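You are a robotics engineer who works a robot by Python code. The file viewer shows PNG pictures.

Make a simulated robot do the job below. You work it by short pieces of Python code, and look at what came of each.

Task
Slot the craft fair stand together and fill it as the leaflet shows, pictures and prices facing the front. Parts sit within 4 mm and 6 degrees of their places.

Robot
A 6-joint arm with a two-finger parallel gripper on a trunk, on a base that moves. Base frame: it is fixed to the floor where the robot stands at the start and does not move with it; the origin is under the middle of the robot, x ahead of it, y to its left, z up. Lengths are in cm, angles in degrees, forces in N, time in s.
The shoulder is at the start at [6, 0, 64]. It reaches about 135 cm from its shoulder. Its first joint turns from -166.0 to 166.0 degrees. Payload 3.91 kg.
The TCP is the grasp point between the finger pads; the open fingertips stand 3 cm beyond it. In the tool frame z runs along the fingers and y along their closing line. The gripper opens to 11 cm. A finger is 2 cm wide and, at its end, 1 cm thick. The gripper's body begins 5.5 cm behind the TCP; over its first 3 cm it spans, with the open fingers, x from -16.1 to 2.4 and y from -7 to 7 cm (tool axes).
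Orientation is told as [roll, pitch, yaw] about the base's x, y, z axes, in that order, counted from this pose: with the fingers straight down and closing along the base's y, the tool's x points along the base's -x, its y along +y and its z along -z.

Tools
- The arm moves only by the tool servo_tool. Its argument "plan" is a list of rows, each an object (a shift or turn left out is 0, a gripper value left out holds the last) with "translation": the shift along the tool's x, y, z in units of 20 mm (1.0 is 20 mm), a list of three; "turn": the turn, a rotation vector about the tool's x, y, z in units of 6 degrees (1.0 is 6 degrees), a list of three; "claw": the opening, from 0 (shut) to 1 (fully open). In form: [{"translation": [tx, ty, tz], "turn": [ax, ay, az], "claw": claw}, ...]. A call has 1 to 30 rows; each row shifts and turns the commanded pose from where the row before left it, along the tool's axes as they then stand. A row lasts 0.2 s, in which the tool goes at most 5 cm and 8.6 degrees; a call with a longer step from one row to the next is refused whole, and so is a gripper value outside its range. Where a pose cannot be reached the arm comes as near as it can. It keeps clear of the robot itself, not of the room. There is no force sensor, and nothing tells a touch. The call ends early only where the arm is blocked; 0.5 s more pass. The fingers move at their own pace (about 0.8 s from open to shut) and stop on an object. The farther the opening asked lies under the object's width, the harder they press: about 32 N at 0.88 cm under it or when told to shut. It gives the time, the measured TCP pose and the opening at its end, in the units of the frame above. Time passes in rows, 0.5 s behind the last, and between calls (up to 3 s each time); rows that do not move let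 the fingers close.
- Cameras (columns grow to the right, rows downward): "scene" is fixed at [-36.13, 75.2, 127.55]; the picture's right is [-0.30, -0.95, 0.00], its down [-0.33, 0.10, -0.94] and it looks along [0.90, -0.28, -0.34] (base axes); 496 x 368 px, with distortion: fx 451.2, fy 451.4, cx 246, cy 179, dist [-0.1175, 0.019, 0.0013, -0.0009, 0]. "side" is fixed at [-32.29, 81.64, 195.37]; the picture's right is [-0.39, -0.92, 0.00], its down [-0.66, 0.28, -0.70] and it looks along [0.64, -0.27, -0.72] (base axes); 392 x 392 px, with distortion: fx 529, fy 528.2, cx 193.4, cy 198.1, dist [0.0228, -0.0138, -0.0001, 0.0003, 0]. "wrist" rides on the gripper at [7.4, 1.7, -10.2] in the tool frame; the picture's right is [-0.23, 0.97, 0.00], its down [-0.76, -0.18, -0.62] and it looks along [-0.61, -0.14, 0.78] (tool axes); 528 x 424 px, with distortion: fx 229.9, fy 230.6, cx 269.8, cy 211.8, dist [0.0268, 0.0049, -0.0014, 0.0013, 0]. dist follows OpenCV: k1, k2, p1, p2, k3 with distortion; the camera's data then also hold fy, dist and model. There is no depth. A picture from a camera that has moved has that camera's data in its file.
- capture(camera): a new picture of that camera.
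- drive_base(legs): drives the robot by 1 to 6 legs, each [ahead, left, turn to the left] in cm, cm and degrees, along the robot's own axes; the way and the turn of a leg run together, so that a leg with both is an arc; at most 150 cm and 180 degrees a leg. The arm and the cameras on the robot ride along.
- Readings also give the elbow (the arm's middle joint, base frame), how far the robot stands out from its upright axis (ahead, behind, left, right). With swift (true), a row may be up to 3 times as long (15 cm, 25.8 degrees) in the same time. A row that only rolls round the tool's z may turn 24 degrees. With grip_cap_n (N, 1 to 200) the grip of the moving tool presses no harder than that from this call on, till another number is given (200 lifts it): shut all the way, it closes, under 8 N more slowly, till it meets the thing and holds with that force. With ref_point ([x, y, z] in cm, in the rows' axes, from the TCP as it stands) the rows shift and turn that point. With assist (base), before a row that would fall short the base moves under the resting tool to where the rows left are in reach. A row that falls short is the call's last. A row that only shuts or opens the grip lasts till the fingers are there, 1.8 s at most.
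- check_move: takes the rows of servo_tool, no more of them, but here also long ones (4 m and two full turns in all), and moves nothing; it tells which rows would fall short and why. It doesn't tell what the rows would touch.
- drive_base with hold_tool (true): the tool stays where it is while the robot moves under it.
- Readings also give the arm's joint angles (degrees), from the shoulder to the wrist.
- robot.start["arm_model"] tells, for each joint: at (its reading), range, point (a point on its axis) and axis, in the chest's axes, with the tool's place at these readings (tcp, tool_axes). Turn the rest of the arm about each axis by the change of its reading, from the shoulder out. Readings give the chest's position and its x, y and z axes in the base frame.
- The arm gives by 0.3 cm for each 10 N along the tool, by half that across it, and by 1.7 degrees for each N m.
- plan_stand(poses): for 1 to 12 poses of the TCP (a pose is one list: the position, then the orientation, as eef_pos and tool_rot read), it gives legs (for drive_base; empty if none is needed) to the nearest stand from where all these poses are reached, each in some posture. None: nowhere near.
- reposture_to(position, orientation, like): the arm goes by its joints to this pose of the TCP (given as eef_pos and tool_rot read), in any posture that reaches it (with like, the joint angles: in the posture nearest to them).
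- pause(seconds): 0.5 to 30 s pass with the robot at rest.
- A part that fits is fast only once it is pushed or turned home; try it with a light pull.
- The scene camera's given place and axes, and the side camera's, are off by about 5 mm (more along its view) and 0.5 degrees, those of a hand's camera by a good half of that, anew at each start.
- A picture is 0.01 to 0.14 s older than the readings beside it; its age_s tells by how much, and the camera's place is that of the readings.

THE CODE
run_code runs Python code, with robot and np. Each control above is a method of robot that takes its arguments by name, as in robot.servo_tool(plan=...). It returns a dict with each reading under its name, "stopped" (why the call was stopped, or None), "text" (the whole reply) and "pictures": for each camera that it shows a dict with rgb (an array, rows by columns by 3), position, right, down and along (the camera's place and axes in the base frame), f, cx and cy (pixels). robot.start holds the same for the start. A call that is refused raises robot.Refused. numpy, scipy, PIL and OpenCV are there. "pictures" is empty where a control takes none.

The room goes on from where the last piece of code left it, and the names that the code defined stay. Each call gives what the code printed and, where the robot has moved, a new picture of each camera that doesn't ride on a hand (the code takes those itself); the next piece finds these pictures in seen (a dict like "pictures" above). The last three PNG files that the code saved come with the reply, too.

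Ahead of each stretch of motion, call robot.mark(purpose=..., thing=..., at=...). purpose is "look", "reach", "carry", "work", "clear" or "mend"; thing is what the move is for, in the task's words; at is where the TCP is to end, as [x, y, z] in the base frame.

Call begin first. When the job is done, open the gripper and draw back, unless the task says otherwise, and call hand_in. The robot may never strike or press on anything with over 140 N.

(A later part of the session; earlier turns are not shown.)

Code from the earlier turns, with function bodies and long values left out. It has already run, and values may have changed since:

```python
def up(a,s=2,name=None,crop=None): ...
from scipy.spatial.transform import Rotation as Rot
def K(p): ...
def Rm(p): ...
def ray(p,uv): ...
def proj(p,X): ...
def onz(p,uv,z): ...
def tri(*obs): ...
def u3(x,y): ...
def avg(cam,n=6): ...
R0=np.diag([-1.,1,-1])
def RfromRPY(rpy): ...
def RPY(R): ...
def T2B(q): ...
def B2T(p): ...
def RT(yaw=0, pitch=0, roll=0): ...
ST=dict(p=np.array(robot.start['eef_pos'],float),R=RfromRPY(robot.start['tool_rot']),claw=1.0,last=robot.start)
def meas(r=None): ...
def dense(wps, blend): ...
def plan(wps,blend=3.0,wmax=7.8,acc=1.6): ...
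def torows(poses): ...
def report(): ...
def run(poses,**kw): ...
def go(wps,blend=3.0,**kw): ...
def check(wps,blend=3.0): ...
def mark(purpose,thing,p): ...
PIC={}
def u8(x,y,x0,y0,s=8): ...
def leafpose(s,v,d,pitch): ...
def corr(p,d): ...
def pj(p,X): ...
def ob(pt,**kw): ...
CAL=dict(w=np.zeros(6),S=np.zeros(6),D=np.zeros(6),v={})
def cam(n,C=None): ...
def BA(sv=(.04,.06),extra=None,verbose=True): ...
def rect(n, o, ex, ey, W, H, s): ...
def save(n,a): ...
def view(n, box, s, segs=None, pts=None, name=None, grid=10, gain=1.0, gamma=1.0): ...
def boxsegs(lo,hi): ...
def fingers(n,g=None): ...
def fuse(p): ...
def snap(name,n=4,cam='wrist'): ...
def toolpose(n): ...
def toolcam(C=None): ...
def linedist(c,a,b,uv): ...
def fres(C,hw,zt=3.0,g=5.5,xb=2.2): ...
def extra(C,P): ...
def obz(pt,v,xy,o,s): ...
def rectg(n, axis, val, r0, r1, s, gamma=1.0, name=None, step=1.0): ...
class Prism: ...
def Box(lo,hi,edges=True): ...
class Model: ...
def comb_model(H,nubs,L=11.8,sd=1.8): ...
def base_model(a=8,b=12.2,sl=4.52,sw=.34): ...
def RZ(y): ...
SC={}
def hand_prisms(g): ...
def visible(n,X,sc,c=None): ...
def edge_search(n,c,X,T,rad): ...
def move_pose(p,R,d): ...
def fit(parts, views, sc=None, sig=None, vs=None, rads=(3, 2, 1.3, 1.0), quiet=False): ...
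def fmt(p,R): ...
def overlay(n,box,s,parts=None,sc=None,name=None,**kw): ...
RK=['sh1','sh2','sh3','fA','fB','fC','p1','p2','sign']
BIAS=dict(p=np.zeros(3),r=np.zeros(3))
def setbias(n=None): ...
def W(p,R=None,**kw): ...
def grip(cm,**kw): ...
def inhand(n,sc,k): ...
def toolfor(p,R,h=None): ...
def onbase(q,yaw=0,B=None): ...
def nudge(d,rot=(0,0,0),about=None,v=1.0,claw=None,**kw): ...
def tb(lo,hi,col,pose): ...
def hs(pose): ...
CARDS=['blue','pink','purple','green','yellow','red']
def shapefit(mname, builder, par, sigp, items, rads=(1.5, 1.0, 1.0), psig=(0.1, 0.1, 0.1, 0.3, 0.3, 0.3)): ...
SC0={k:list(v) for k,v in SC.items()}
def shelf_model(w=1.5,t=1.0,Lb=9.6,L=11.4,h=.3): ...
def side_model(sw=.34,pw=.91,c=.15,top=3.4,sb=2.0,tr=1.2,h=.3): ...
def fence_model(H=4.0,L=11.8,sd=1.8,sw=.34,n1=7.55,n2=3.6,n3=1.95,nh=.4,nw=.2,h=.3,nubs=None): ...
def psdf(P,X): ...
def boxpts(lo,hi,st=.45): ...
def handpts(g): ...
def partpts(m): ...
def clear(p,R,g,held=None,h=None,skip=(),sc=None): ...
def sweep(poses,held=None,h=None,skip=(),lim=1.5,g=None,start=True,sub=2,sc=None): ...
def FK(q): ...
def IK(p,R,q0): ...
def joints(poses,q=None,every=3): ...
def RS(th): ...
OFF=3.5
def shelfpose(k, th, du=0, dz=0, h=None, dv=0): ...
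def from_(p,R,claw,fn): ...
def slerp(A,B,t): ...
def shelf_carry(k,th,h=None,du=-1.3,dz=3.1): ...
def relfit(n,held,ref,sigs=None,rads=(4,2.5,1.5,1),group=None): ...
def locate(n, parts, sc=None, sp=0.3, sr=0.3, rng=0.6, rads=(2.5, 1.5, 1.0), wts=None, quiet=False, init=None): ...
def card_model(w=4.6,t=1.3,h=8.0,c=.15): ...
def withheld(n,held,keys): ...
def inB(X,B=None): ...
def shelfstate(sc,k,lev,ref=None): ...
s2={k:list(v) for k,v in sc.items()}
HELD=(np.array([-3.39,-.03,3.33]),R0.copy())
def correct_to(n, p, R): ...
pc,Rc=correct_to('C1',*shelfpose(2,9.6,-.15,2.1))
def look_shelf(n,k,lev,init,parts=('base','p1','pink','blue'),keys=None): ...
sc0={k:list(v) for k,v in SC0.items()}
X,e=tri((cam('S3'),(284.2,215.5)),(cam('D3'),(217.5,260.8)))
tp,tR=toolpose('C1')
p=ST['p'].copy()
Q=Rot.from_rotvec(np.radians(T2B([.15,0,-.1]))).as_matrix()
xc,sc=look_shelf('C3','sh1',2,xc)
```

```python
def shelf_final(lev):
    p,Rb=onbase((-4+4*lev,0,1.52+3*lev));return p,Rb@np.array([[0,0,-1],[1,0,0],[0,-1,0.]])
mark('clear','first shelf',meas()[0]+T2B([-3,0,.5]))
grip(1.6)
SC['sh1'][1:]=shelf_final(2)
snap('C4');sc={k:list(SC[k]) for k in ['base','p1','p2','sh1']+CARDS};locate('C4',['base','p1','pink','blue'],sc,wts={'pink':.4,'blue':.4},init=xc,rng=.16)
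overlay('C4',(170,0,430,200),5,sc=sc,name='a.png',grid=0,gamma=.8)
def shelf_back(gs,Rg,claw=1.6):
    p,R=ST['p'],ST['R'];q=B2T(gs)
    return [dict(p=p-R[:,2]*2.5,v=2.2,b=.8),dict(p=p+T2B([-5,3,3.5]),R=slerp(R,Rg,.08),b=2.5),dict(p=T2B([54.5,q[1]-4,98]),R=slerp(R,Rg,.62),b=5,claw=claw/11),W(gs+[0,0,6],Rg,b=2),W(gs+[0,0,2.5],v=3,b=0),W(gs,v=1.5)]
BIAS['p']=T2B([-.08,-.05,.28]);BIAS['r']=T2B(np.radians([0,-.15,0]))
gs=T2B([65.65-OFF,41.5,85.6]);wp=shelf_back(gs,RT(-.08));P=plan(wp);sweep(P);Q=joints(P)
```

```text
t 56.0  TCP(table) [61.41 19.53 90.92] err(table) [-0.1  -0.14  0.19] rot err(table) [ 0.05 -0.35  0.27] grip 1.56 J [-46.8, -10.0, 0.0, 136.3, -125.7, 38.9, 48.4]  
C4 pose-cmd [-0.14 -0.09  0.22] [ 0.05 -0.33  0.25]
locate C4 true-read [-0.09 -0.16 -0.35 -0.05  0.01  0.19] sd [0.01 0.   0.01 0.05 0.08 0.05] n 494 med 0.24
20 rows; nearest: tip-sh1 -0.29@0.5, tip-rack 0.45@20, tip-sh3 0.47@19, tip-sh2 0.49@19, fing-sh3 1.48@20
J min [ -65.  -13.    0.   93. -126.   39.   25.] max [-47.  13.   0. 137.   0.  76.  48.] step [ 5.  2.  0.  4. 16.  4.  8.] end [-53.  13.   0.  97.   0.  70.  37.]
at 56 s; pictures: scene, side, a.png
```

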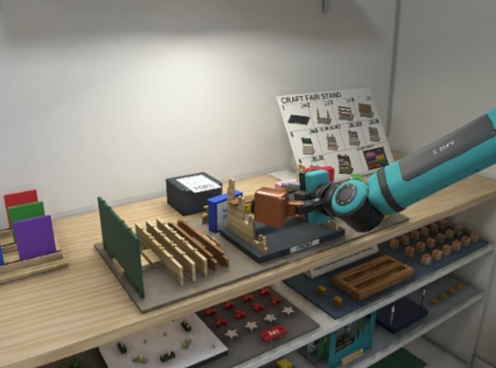

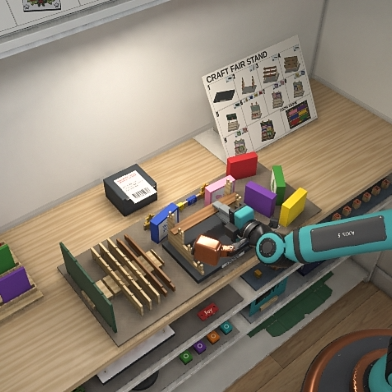

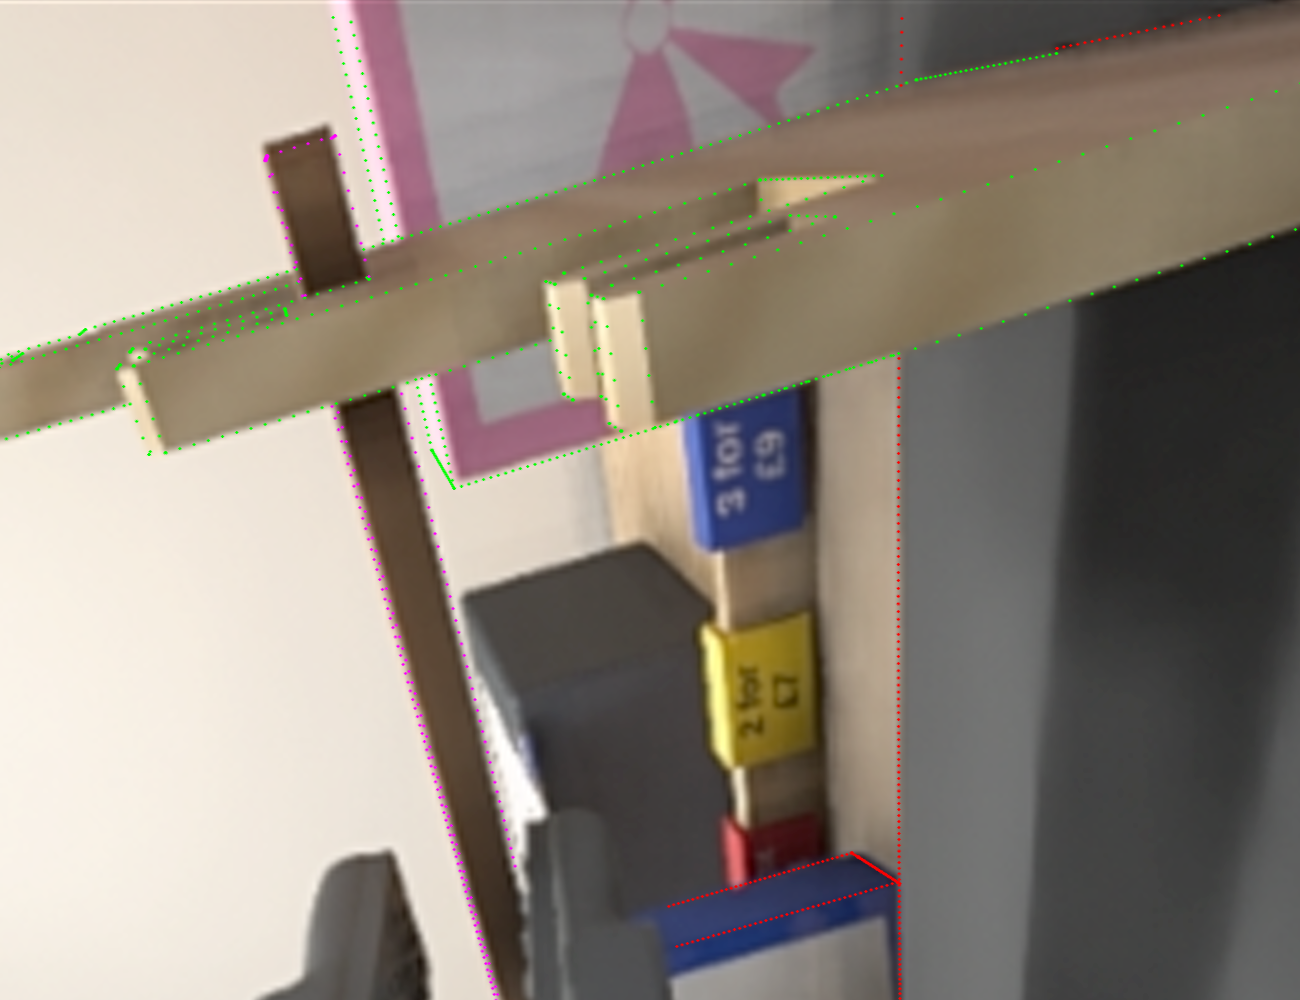

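```python
def shelf_back(gs,Rg,claw=1.6):
    p,R=ST['p'],ST['R'];q=B2T(gs)
    return [dict(p=p+T2B([-2.6,0,0]),v=2.2,b=.8),dict(p=p+T2B([-5,3,3.5]),R=slerp(R,Rg,.08),b=2.5),dict(p=T2B([54.5,q[1]-4,98]),R=slerp(R,Rg,.62),b=5,claw=claw/11),W(gs+[0,0,6],Rg,b=2),W(gs+[0,0,2.5],v=3,b=0),W(gs,v=1.5)]
mark('reach','second shelf',gs)
go(shelf_back(gs,RT(-.08)));grip(0)
snap('G5');sc={k:list(v) for k,v in SC.items()}
fit(['sh2','sh3','fA','p2'],['G5'],sc=sc,sig={k:[.15,.15,.05,.3,.1,.3] for k in RK},rads=(4,2.5,1.5,1))
h=inhand('G5',sc,'sh2');HELD=(np.array([h[0][0],-.03,h[0][2]+.05]),R0.copy());hS=HELD
overlay('G5',(0,0,400,280),4,sc=sc,parts=['sh1','sh2','p2','base','sh3','fA'],name='a.png',grid=0)
BIAS['p']=T2B([-.2,-.1,-.15]);BIAS['r']=T2B(np.radians([.2,-.3,.3]))
wp=shelf_carry(1,10,du=-1.2,dz=2.9);P=plan(wp);sweep(P,'sh2',g=.6,skip=('rack',));Q=joints(P)
```

```text
t 60.3  TCP(table) [62.06 41.44 85.48] err(table) [-0.17 -0.11  0.16] rot err(table) [ 0.4  -0.25  0.08] grip 1.56 J [-53.1, 12.6, 0.0, 97.5, 0.2, 69.4, 37.3]  
t 60.9  TCP(table) [62.04 41.44 85.47] err(table) [-0.19 -0.11  0.15] rot err(table) [ 0.3  -0.25  0.08] grip 0.52 J [-53.2, 12.7, 0.0, 97.5, 0.1, 69.5, 37.4]  
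G5 pose-cmd [-0.2  -0.06  0.25] [ 0.26 -0.2   0.09]
sh2 [65.53 41.45 82.32] [ 0.24 -0.06 -0.02] d [-0.07 -0.04  0.    0.04  0.01  0.09] sd [0.02 0.03 0.05 0.29 0.1  0.17] {'G5': (131, 0.33)}
sh3 [65.55 44.08 82.31] [ 0.49 -0.05 -0.02] d [-0.04  0.   -0.01  0.3  -0.    0.1 ] sd [0.01 0.02 0.05 0.23 0.1  0.13] {'G5': (191, 0.39)}
fA [65.65 46.64 80.69] [-0.66 -0.06 -0.19] d [ 0.04  0.01 -0.01 -0.17  0.02 -0.12] sd [0.01 0.02 0.03 0.16 0.09 0.09] {'G5': (178, 0.21)}
p2 [60.53 32.91 82.46] [-0.04  0.03 -0.25] d [-0.05 -0.01  0.08 -0.04  0.03 -0.19] sd [0.01 0.02 0.02 0.19 0.08 0.13] {'G5': (277, 0.11)}
in hand sh2 [-3.5  -0.05  3.25] [-0.02 -0.01 -0.03]
19 rows; nearest: part-table 0.25@0.5, part-p2 0.48@19, part-p1 0.57@19, tip-sh3 1.02@1
J min [ -66.  -16.    0.   94. -120.   41.   26.] max [-51.  13.   0. 140.   0.  75.  44.] step [ 4.  2.  0.  4. 10.  4.  6.] end [ -51.  -14.    0.  140. -120.   41.   44.]
at 61 s; pictures: scene, side, a.png
```

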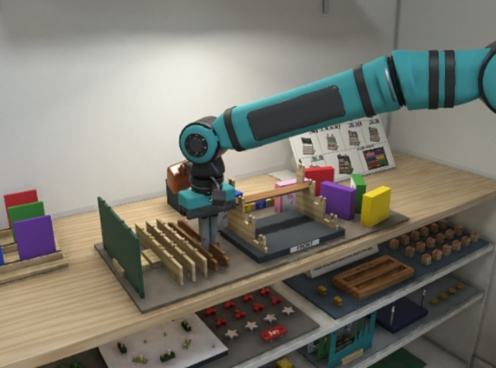

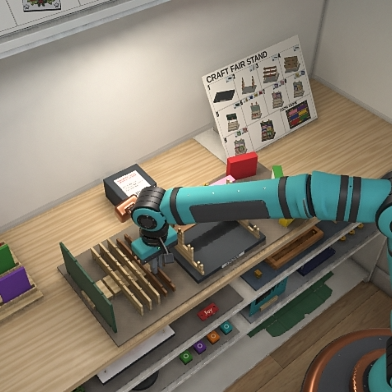

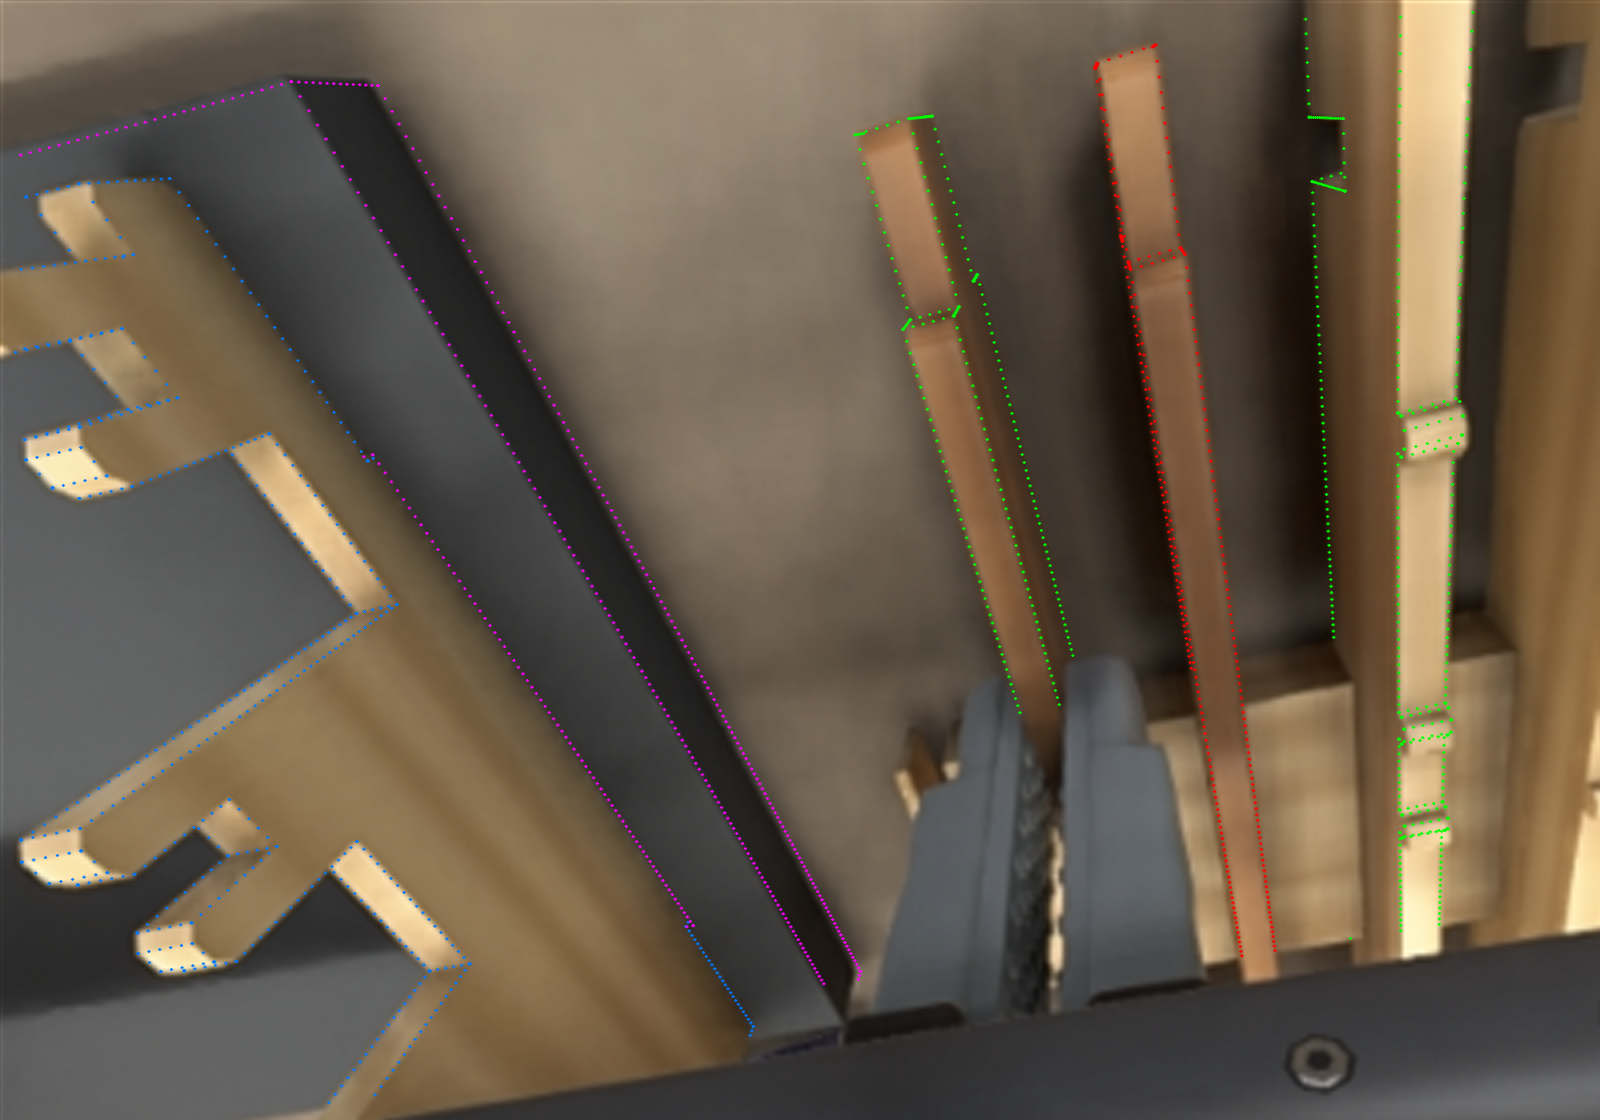

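```python
mark('carry','second shelf',shelfpose(1,10)[0])
run(P)
xc,sc=look_shelf('C5','sh2',1,xc,parts=('base','p1','pink','blue','sh1'))
```

```text
t 65.3  TCP(table) [56.27 19.46 90.71] err(table) [-0.18 -0.07  0.1 ] rot err(table) [ 0.1  -0.3  -0.04] grip 0.46 J [-50.8, -14.4, 0.0, 140.2, -120.0, 41.3, 44.4]  
C5 pose-cmd [-0.19 -0.08  0.08] [ 0.08 -0.31  0.01]
locate C5 true-read [-0.13 -0.19 -0.33 -0.03 -0.1   0.18] sd [0.02 0.01 0.01 0.06 0.09 0.04] n 643 med 0.27
in hand sh2 [-3.5  -0.04  3.33] [-0.27  0.03  0.  ]
p1 [  0.02 -10.     0.03] [60.56 12.92 82.38] [-0.02  0.01 -0.07]
right lower back edge du -1.34 dz 2.82 dv -0.18
left lower back edge du -1.29 dz 2.77 dv -0.18
tilt 9.9
at 65 s; pictures: scene, side, a.png, b.png
```

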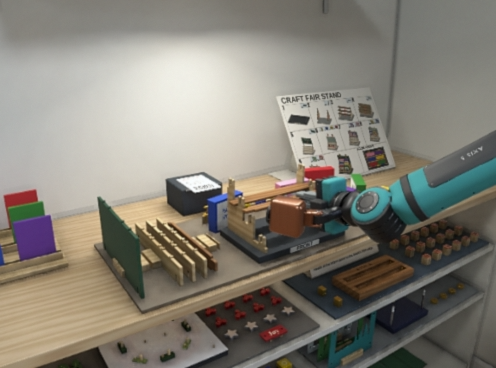

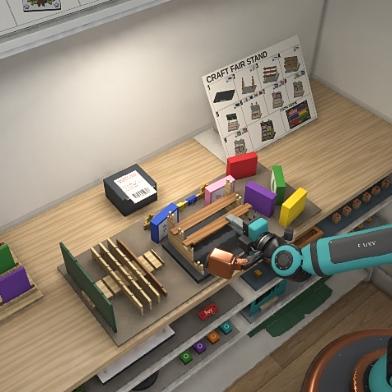

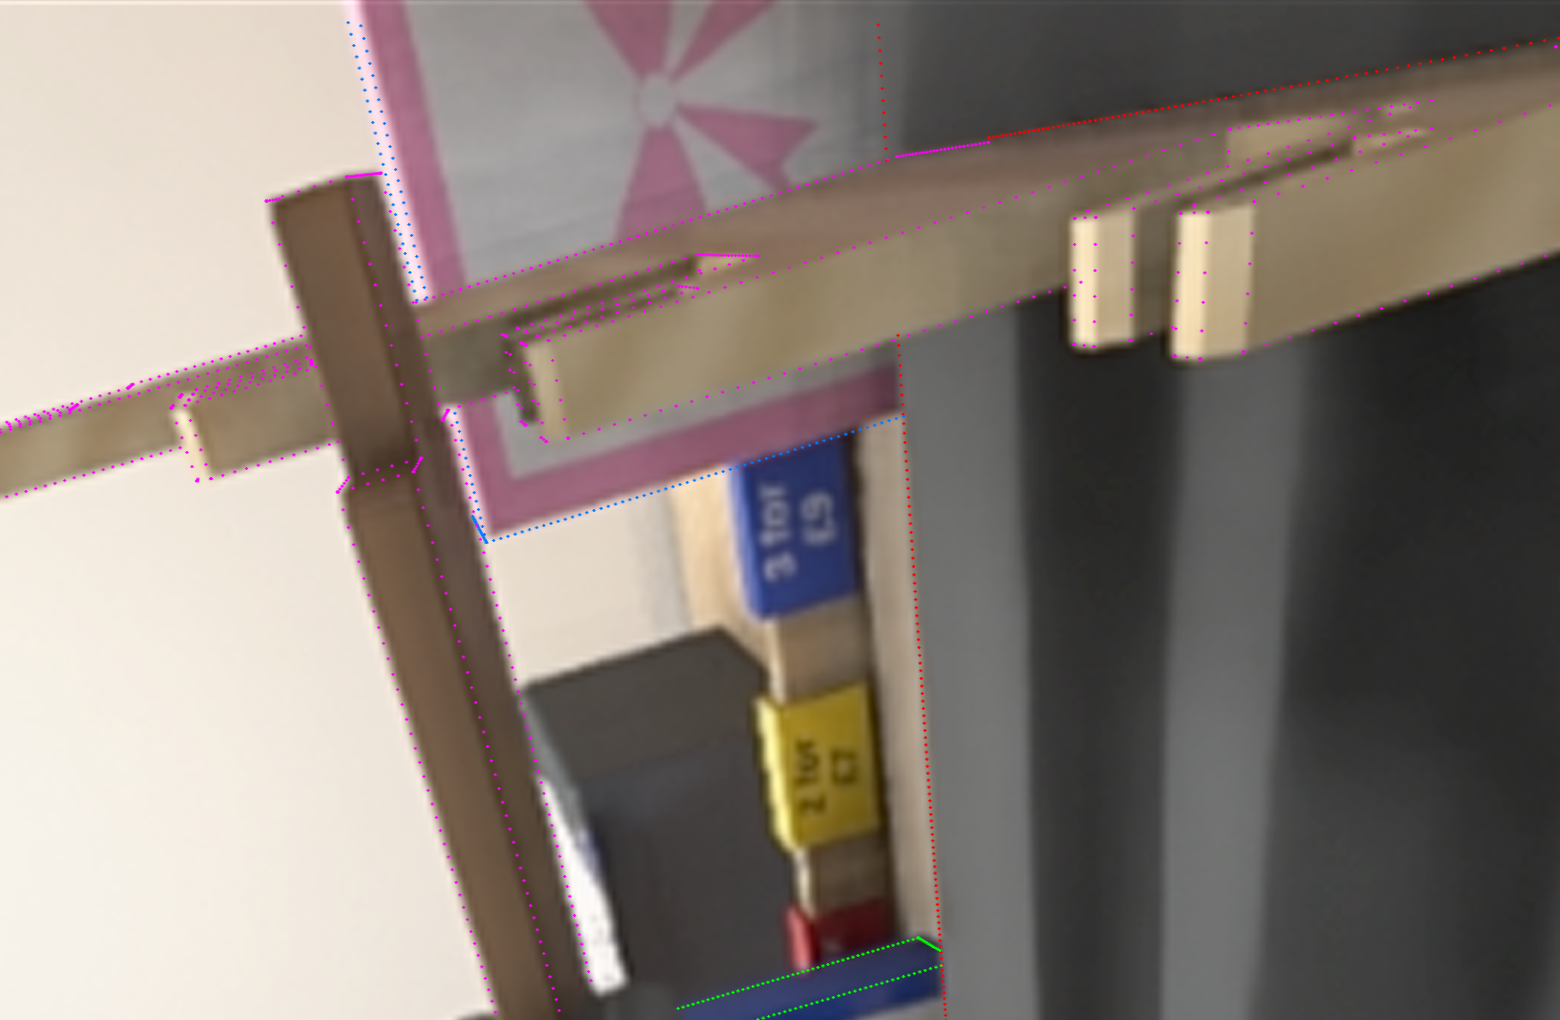

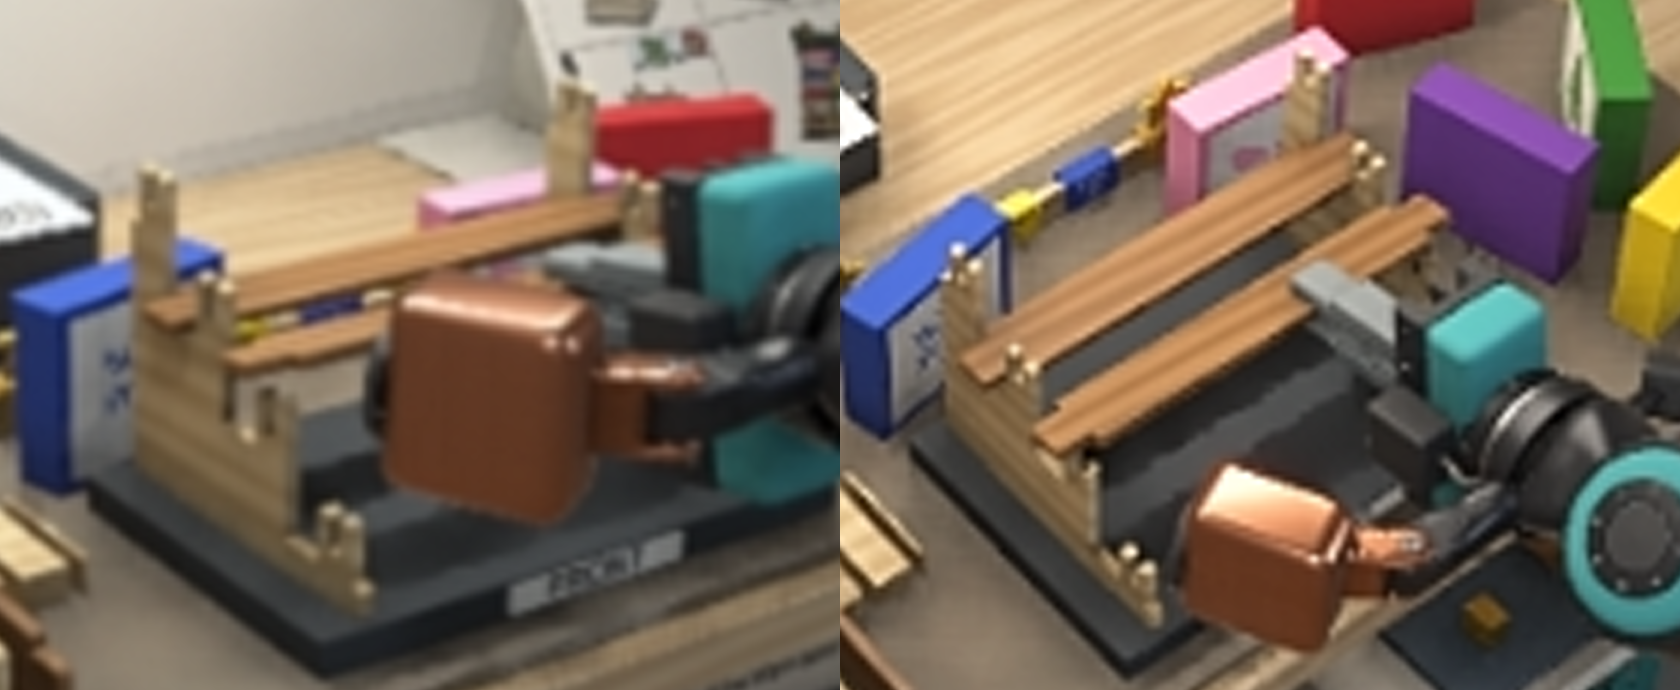

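```python
def shelf_err(sc,k,lev):
    p,R=sc[k][1:];return np.array([inB(p+R@np.array([x,.3,-1.0]))-[-2.9+4*lev,x,1.2+3*lev] for x in (-10,10)])
e=shelf_err(sc,'sh2',1).mean(0);p=ST['p'].copy();d=T2B(np.array([-.17,.01,2.12])-e)
go([dict(p=p+d+T2B([-.6,0,.45]),v=.7,b=.3),dict(p=p+d,v=.4)])
xc,sc=look_shelf('C6','sh2',1,xc,parts=('base','p1','pink','blue','sh1'))
E=shelf_err(sc,'sh2',1);e=E.mean(0)
if abs(e[1])<.15 and np.abs(E[:,0]+.17).max()<.13:
    p=ST['p'].copy();d=np.array([-.18,0,0.02])-e
    go([dict(p=p+T2B([d[0],d[1],-.15]),v=.4,b=.05),dict(p=p+T2B(d),v=.7)])
    xc,sc=look_shelf('C7','sh2',1,xc,parts=('base','p1','pink','blue','sh1'))
```

```text
t 66.3  TCP(table) [57.53 19.59 90.03] err(table) [-0.07 -0.13  0.09] rot err(table) [ 0.2  -0.3   0.06] grip 0.46 J [-50.0, -12.9, 0.0, 139.6, -121.8, 41.2, 46.2]  
C6 pose-cmd [-0.05 -0.14  0.18] [ 0.11 -0.33  0.01]
locate C6 true-read [-0.2  -0.16 -0.24  0.31  0.06  0.16] sd [0.01 0.01 0.01 0.06 0.08 0.04] n 585 med 0.29
in hand sh2 [-3.5  -0.06  3.26] [ 0.14  0.09 -0.04]
p1 [  0.   -10.01   0.04] [60.54 12.91 82.39] [-0.07  0.04 -0.08]
right lower back edge du -0.13 dz 2.29 dv -0.01
left lower back edge du -0.08 dz 2.36 dv -0.01
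tilt 10.0
t 67.4  TCP(table) [57.49 19.65 87.83] err(table) [-0.04 -0.09  0.2 ] rot err(table) [ 0.2  -0.4  -0.14] grip 0.46 J [-50.0, -11.3, 0.0, 141.2, -124.8, 43.0, 50.2]  
C7 pose-cmd [-0.1  -0.09  0.23] [ 0.17 -0.41 -0.08]
locate C7 true-read [-0.1  -0.24 -0.29 -0.06  0.19  0.33] sd [0.02 0.   0.01 0.06 0.07 0.05] n 686 med 0.27
in hand sh2 [-3.49 -0.05  3.35] [-0.13 -0.05 -0.04]
p1 [ -0.02 -10.     0.03] [60.52 12.92 82.38] [ 0.05  0.09 -0.01]
right lower back edge du -0.14 dz 0.02 dv -0.03
left lower back edge du -0.12 dz -0.01 dv -0.03
tilt 10.1
at 67 s; pictures: scene, side, a.png, b.png
```

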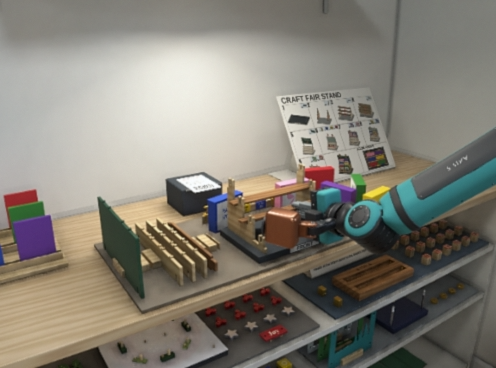

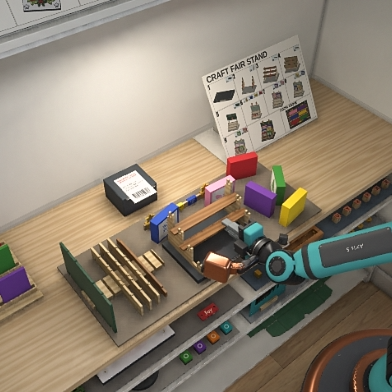

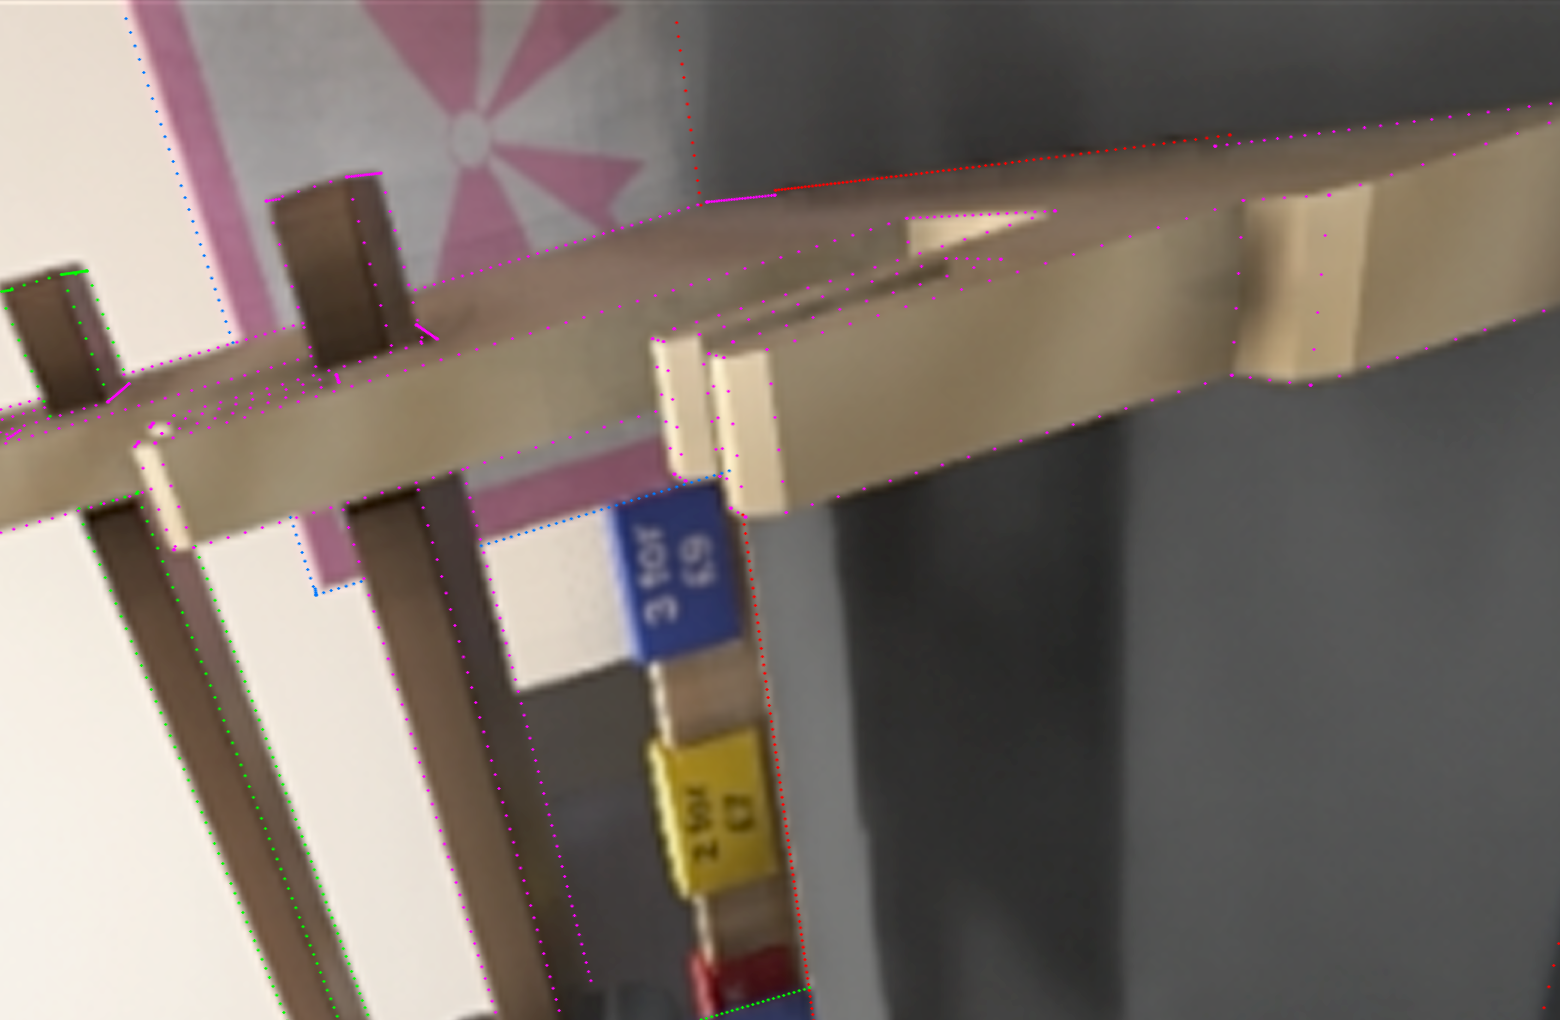

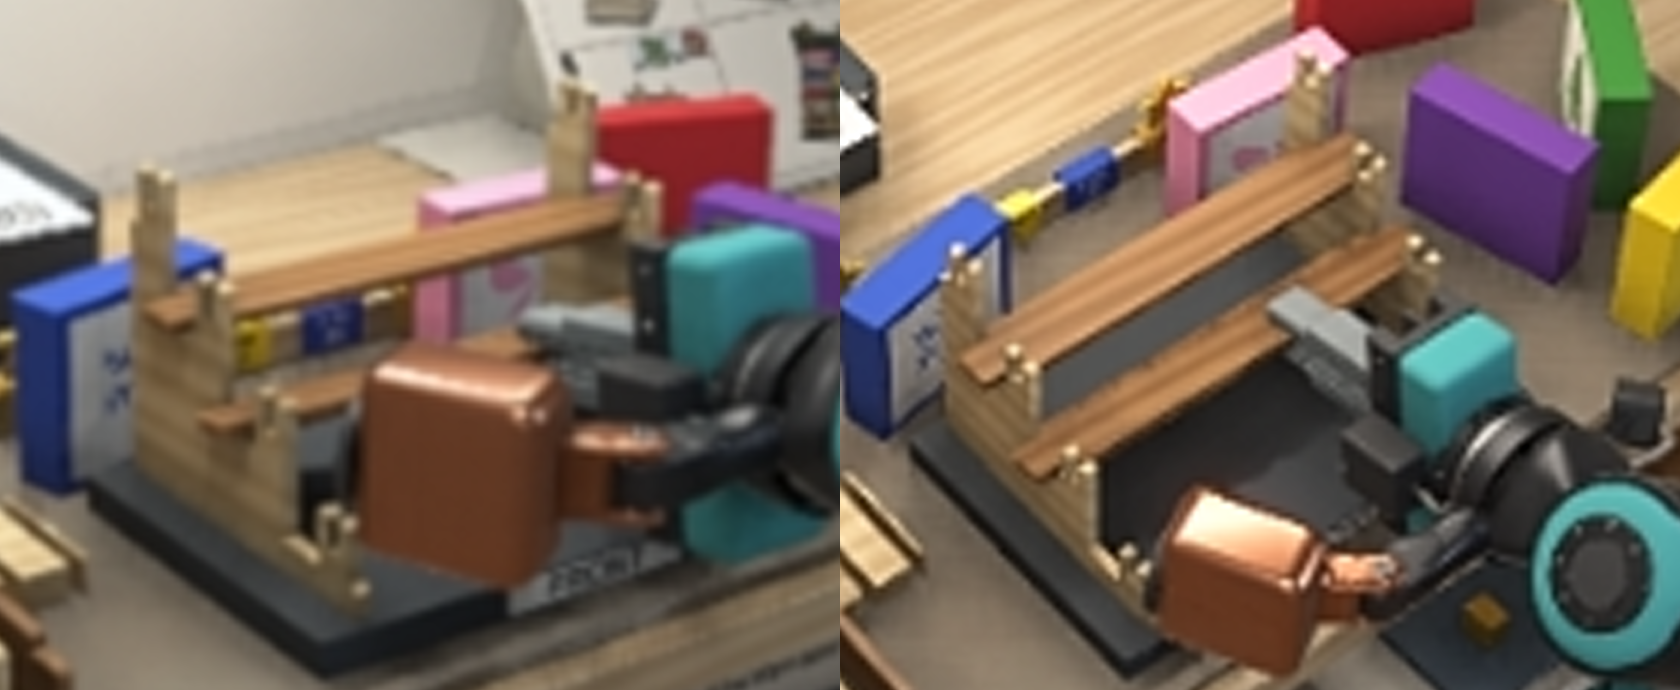

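```python
mark('clear','second shelf',meas()[0]+T2B([-3,0,0]))
grip(1.6);SC['sh2'][1:]=shelf_final(1)
BIAS['p']=np.zeros(3);BIAS['r']=np.zeros(3)
for phi,off in ((0,3.5),(-6,3.2),(-8,3.4)):
    Rg=RT(0,phi);tip=T2B([65.6-off,44.07,82.65]);gs=tip-Rg[:,2]*3;h=(Rg.T@(T2B([65.6,44.07,82.32])-gs),Rg.T@RZ(0))
    print(phi,'grasp',{a:round(float(v),2) for a,v in clear(gs,Rg,1.6).items() if v<1.5})
    for th in (10,12):
        p,R=shelfpose(0,th,-.17,0,h);q=IK(p,R,ST['last']['joint angles']);q2=IK(p+T2B([-2.2,0,.4]),R,q);q3=IK(*shelfpose(0,th,-1.2,2.9,h),q)
        print(th,B2T(p),q.round(0),q2[3].round(1),q3[3].round(1),{a:round(float(v),2) for a,v in clear(p,R,1.3,'sh3',h).items() if v<1.9})
```

```text
t 68.0  TCP(table) [57.46 19.63 87.8 ] err(table) [-0.07 -0.1   0.17] rot err(table) [ 0.2  -0.4  -0.14] grip 1.58 J [-50.0, -11.3, 0.0, 141.2, -124.7, 43.0, 50.2]  
0 grasp {('tip', 'sh3'): 0.49, ('tip', 'fA'): 0.47, ('fing', 'fA'): 0.5, ('tip', 'rack'): 0.5}
10 [53.26 19.43 84.6 ] [ -53.  -12.    0.  146. -124.   47.   53.] 147.6 145.2 {('tip', 'base'): 0.1, ('fing', 'base'): 0.17, ('part', 'base'): 1.1, ('part', 'p1'): -0.05, ('part', 'p2'): -0.05, ('tip', 'table'): 1.73, ('fing', 'table'): 1.8}
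12 [53.3  19.43 84.74] [ -53.  -13.    0.  146. -122.   45.   50.] 146.9 144.5 {('tip', 'base'): 0.16, ('fing', 'base'): 0.33, ('part', 'base'): 1.08, ('part', 'p1'): -0.05, ('part', 'p2'): -0.05, ('tip', 'table'): 1.79}
-6 grasp {('tip', 'sh3'): 0.49, ('fing', 'sh3'): 1.5, ('tip', 'fA'): 0.47, ('fing', 'fA'): 0.37, ('tip', 'rack'): 0.4}
10 [53.28 20.04 84.59] [ -57.  -10.    0.  145. -115.   53.   48.] 146.0 143.6 {('tip', 'base'): 0.08, ('fing', 'base'): 0.15, ('part', 'base'): 1.1, ('part', 'p1'): -0.05, ('part', 'p2'): -0.05, ('tip', 'table'): 1.71, ('fing', 'table'): 1.78}
12 [53.32 20.04 84.74] [ -57.  -11.    0.  144. -113.   51.   45.] 145.3 142.9 {('tip', 'base'): 0.13, ('fing', 'base'): 0.3, ('part', 'base'): 1.08, ('part', 'p1'): -0.05, ('part', 'p2'): -0.05, ('tip', 'table'): 1.76}
-8 grasp {('tip', 'sh3'): 0.49, ('fing', 'sh3'): 1.45, ('tip', 'fA'): 0.47, ('fing', 'fA'): 0.33, ('tip', 'rack'): 0.36}
10 [53.29 19.95 84.59] [ -57.  -10.    0.  144. -113.   55.   47.] 145.5 143.2 {('tip', 'base'): 0.08, ('fing', 'base'): 0.15, ('part', 'base'): 1.1, ('part', 'p1'): -0.05, ('part', 'p2'): -0.05, ('over', 'table'): 1.57, ('tip', 'table'): 1.71, ('fing', 'table'): 1.78}
12 [53.33 19.95 84.74] [ -57.  -11.    0.  144. -111.   53.   44.] 144.9 142.5 {('tip', 'base'): 0.13, ('fing', 'base'): 0.29, ('part', 'base'): 1.08, ('part', 'p1'): -0.05, ('part', 'p2'): -0.05, ('over', 'table'): 1.87, ('tip', 'table'): 1.76}
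at 68 s; pictures: scene, side
```

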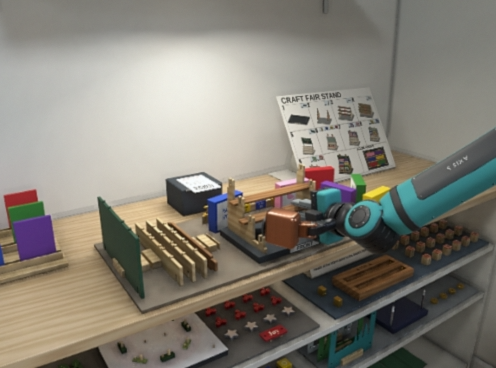

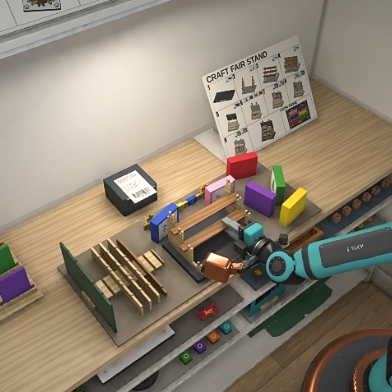

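```python
BIAS['p']=T2B([-.17,-.07,.24]);BIAS['r']=T2B(np.radians([.25,-.2,.05]))
Rg=RT(-.08,-6);gs=T2B([65.6-3.2,44.08,82.62])-Rg[:,2]*3
wp=shelf_back(gs,Rg,1.5);P=plan(wp);sweep(P);Q=joints(P)
mark('reach','third shelf',gs)
run(P);grip(0)
snap('G6');sc={k:list(v) for k,v in SC.items()}
fit(['sh3','fA','p2'],['G6'],sc=sc,sig={k:[.15,.15,.05,.3,.1,.3] for k in RK},rads=(4,2.5,1.5,1))
h=inhand('G6',sc,'sh3');e_=Rot.from_matrix(R0@h[1]).as_euler('xyz',degrees=True)
HELD=(np.array([h[0][0],-.035,h[0][2]+.06]),R0@Rot.from_euler('y',e_[1],degrees=True).as_matrix());hS=HELD
overlay('G6',(0,0,400,280),4,sc=sc,parts=['sh1','sh2','p2','base','sh3','fA'],name='a.png',grid=0)
BIAS['p']=T2B([-.28,-.2,-.2]);BIAS['r']=T2B(np.radians([.1,-.35,.2]))
wp=shelf_carry(0,11,du=-1.1,dz=2.8);P=plan(wp);sweep(P,'sh3',g=.6,skip=('rack',));Q=joints(P);check(wp)
```

```text
20 rows; nearest: tip-sh2 -0.03@0.5, fing-fA 0.34@20, tip-rack 0.36@20, tip-sh3 0.44@20, tip-fA 0.52@20, fing-sh3 1.45@20
J min [ -66.  -14.    0.   88. -125.   43.   25.] max [-50.  17.   0. 142.   4.  82.  50.] step [ 5.  2.  0.  5. 16.  4.  8.] end [-53.  17.   0.  92.   4.  76.  37.]
t 72.6  TCP(table) [62.88 44.07 85.63] err(table) [-0.   -0.08  0.27] rot err(table) [ 0.35 -0.2   0.02] grip 1.58 J [-53.4, 16.3, 0.0, 92.5, 3.8, 75.7, 36.7]  
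t 73.1  TCP(table) [62.91 44.06 85.66] err(table) [ 0.03 -0.09  0.3 ] rot err(table) [ 0.25 -0.1   0.03] grip 0.44 J [-53.4, 16.3, 0.0, 92.4, 3.8, 75.9, 36.7]  
G6 pose-cmd [ 0.03 -0.09  0.3 ] [ 0.28 -0.17  0.05]
sh3 [65.68 44.02 82.31] [ 0.26 -0.06 -0.08] d [ 0.09 -0.05 -0.01  0.07 -0.    0.05] sd [0.02 0.03 0.05 0.26 0.1  0.18] {'G6': (131, 0.25)}
fA [65.75 46.61 80.74] [-0.06 -0.06 -0.08] d [ 0.14 -0.02  0.04  0.43  0.01 -0.01] sd [0.02 0.02 0.04 0.25 0.1  0.08] {'G6': (193, 0.39)}
p2 [60.61 32.94 82.39] [-0.01 -0.   -0.2 ] d [ 0.03  0.02  0.01 -0.01 -0.   -0.14] sd [0.01 0.03 0.02 0.21 0.09 0.22] {'G6': (149, 0.19)}
in hand sh3 [-3.1  -0.03  3.04] [ 0.23 -6.09  0.  ]
19 rows; nearest: part-table 0.14@0.5, part-p2 0.40@19, part-p1 0.45@19, fing-fA 0.93@0.5, tip-fA 1.04@1.5
J min [ -69.  -15.    0.   89. -109.   51.   27.] max [-53.  17.   0. 143.   4.  81.  40.] step [3. 3. 0. 5. 9. 3. 4.] end [ -58.  -14.    0.  143. -109.   51.   40.]
19 rows
every row is in reach
at 73 s; pictures: scene, side, a.png
```

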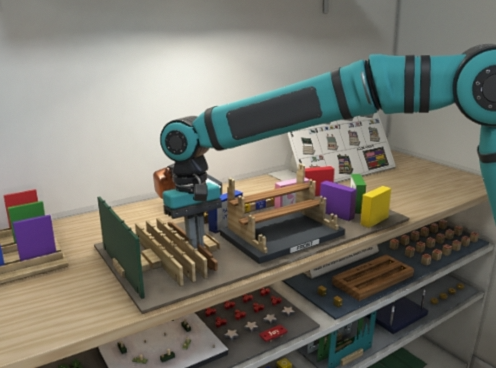

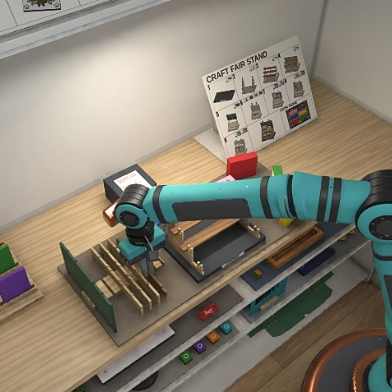

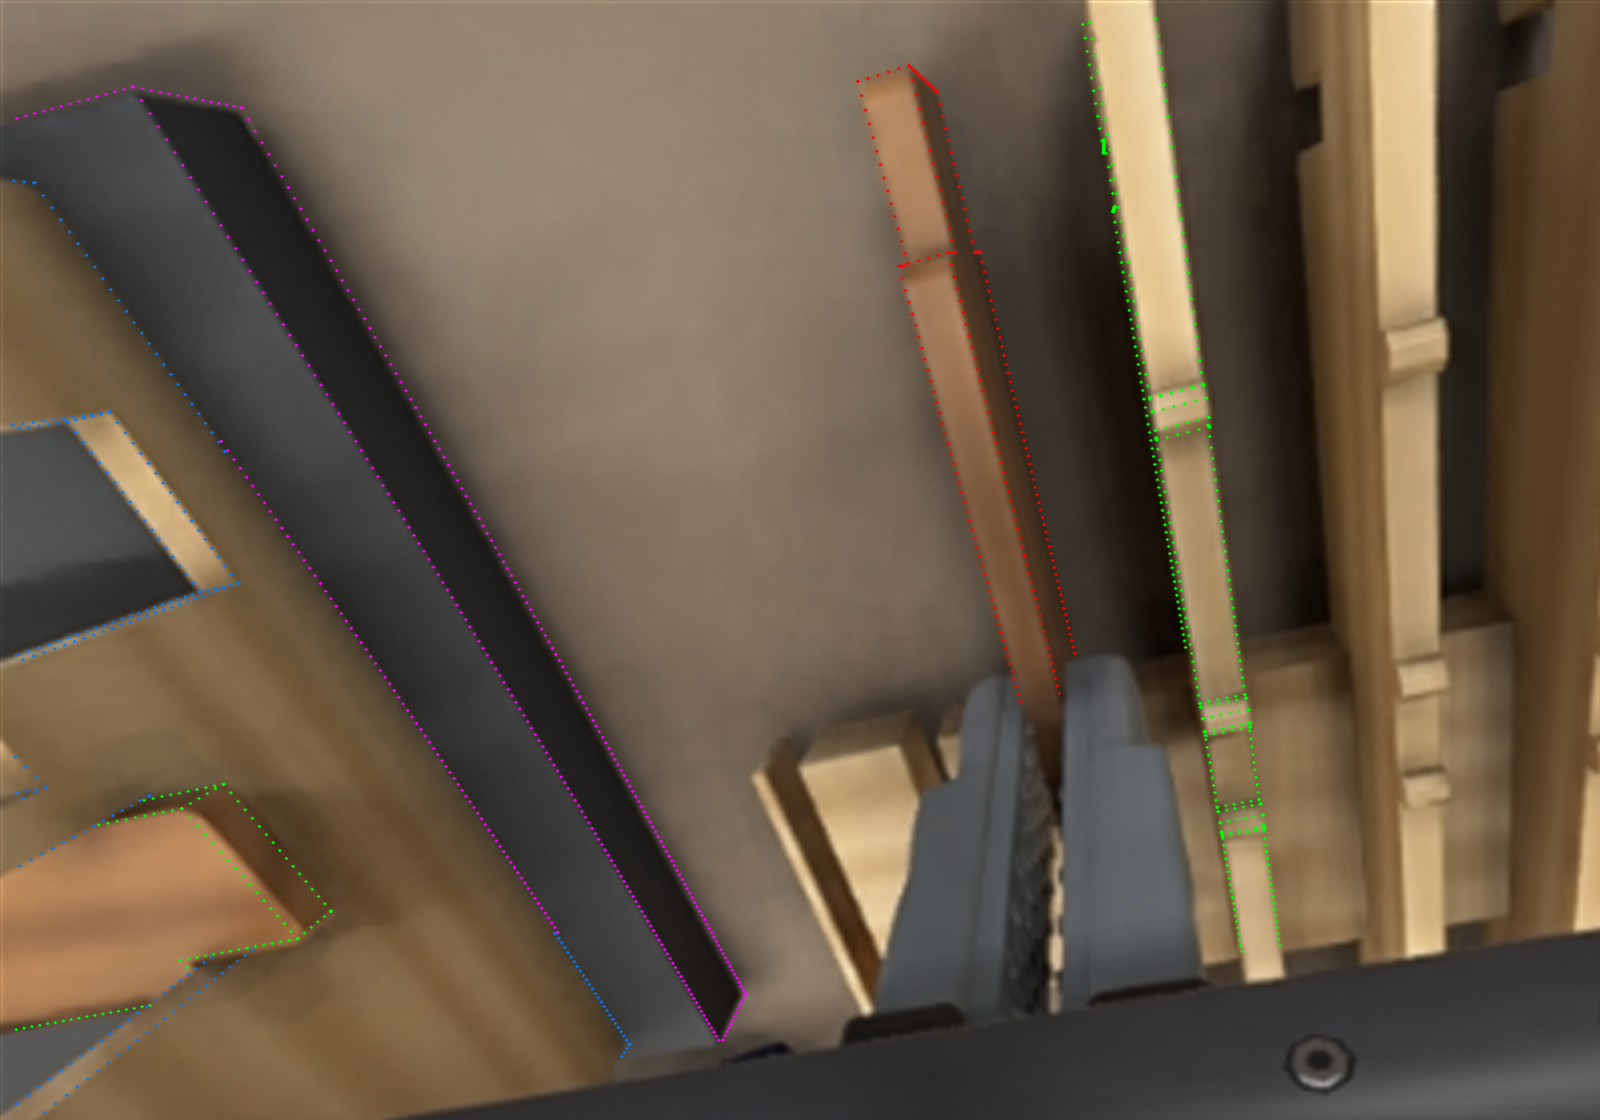

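```python
mark('carry','third shelf',shelfpose(0,11)[0])
run(P)
xc,sc=look_shelf('C8','sh3',0,xc,parts=('base','p1','pink','blue','sh1','sh2'))
```

```text
t 77.3  TCP(table) [52.37 20.24 87.81] err(table) [-0.18 -0.13  0.16] rot err(table) [ 0.31  0.09 -0.08] grip 0.44 J [-58.1, -13.7, 0.0, 142.8, -109.2, 51.5, 40.6]  
C8 pose-cmd [-0.2  -0.04  0.06] [ 0.25 -0.03 -0.09]
locate C8 true-read [-0.23 -0.18 -0.29 -0.04  0.05  0.24] sd [0.05 0.01 0.02 0.08 0.11 0.07] n 755 med 0.28
in hand sh3 [-3.1  -0.05  3.11] [ 0.06 -6.1  -0.03]
p1 [ -0.03 -10.     0.03] [60.51 12.92 82.38] [-0.05  0.04 -0.11]
right lower back edge du -1.26 dz 2.72 dv -0.02
left lower back edge du -1.25 dz 2.76 dv -0.02
tilt 11.4
at 77 s; pictures: scene, side, a.png, b.png
```

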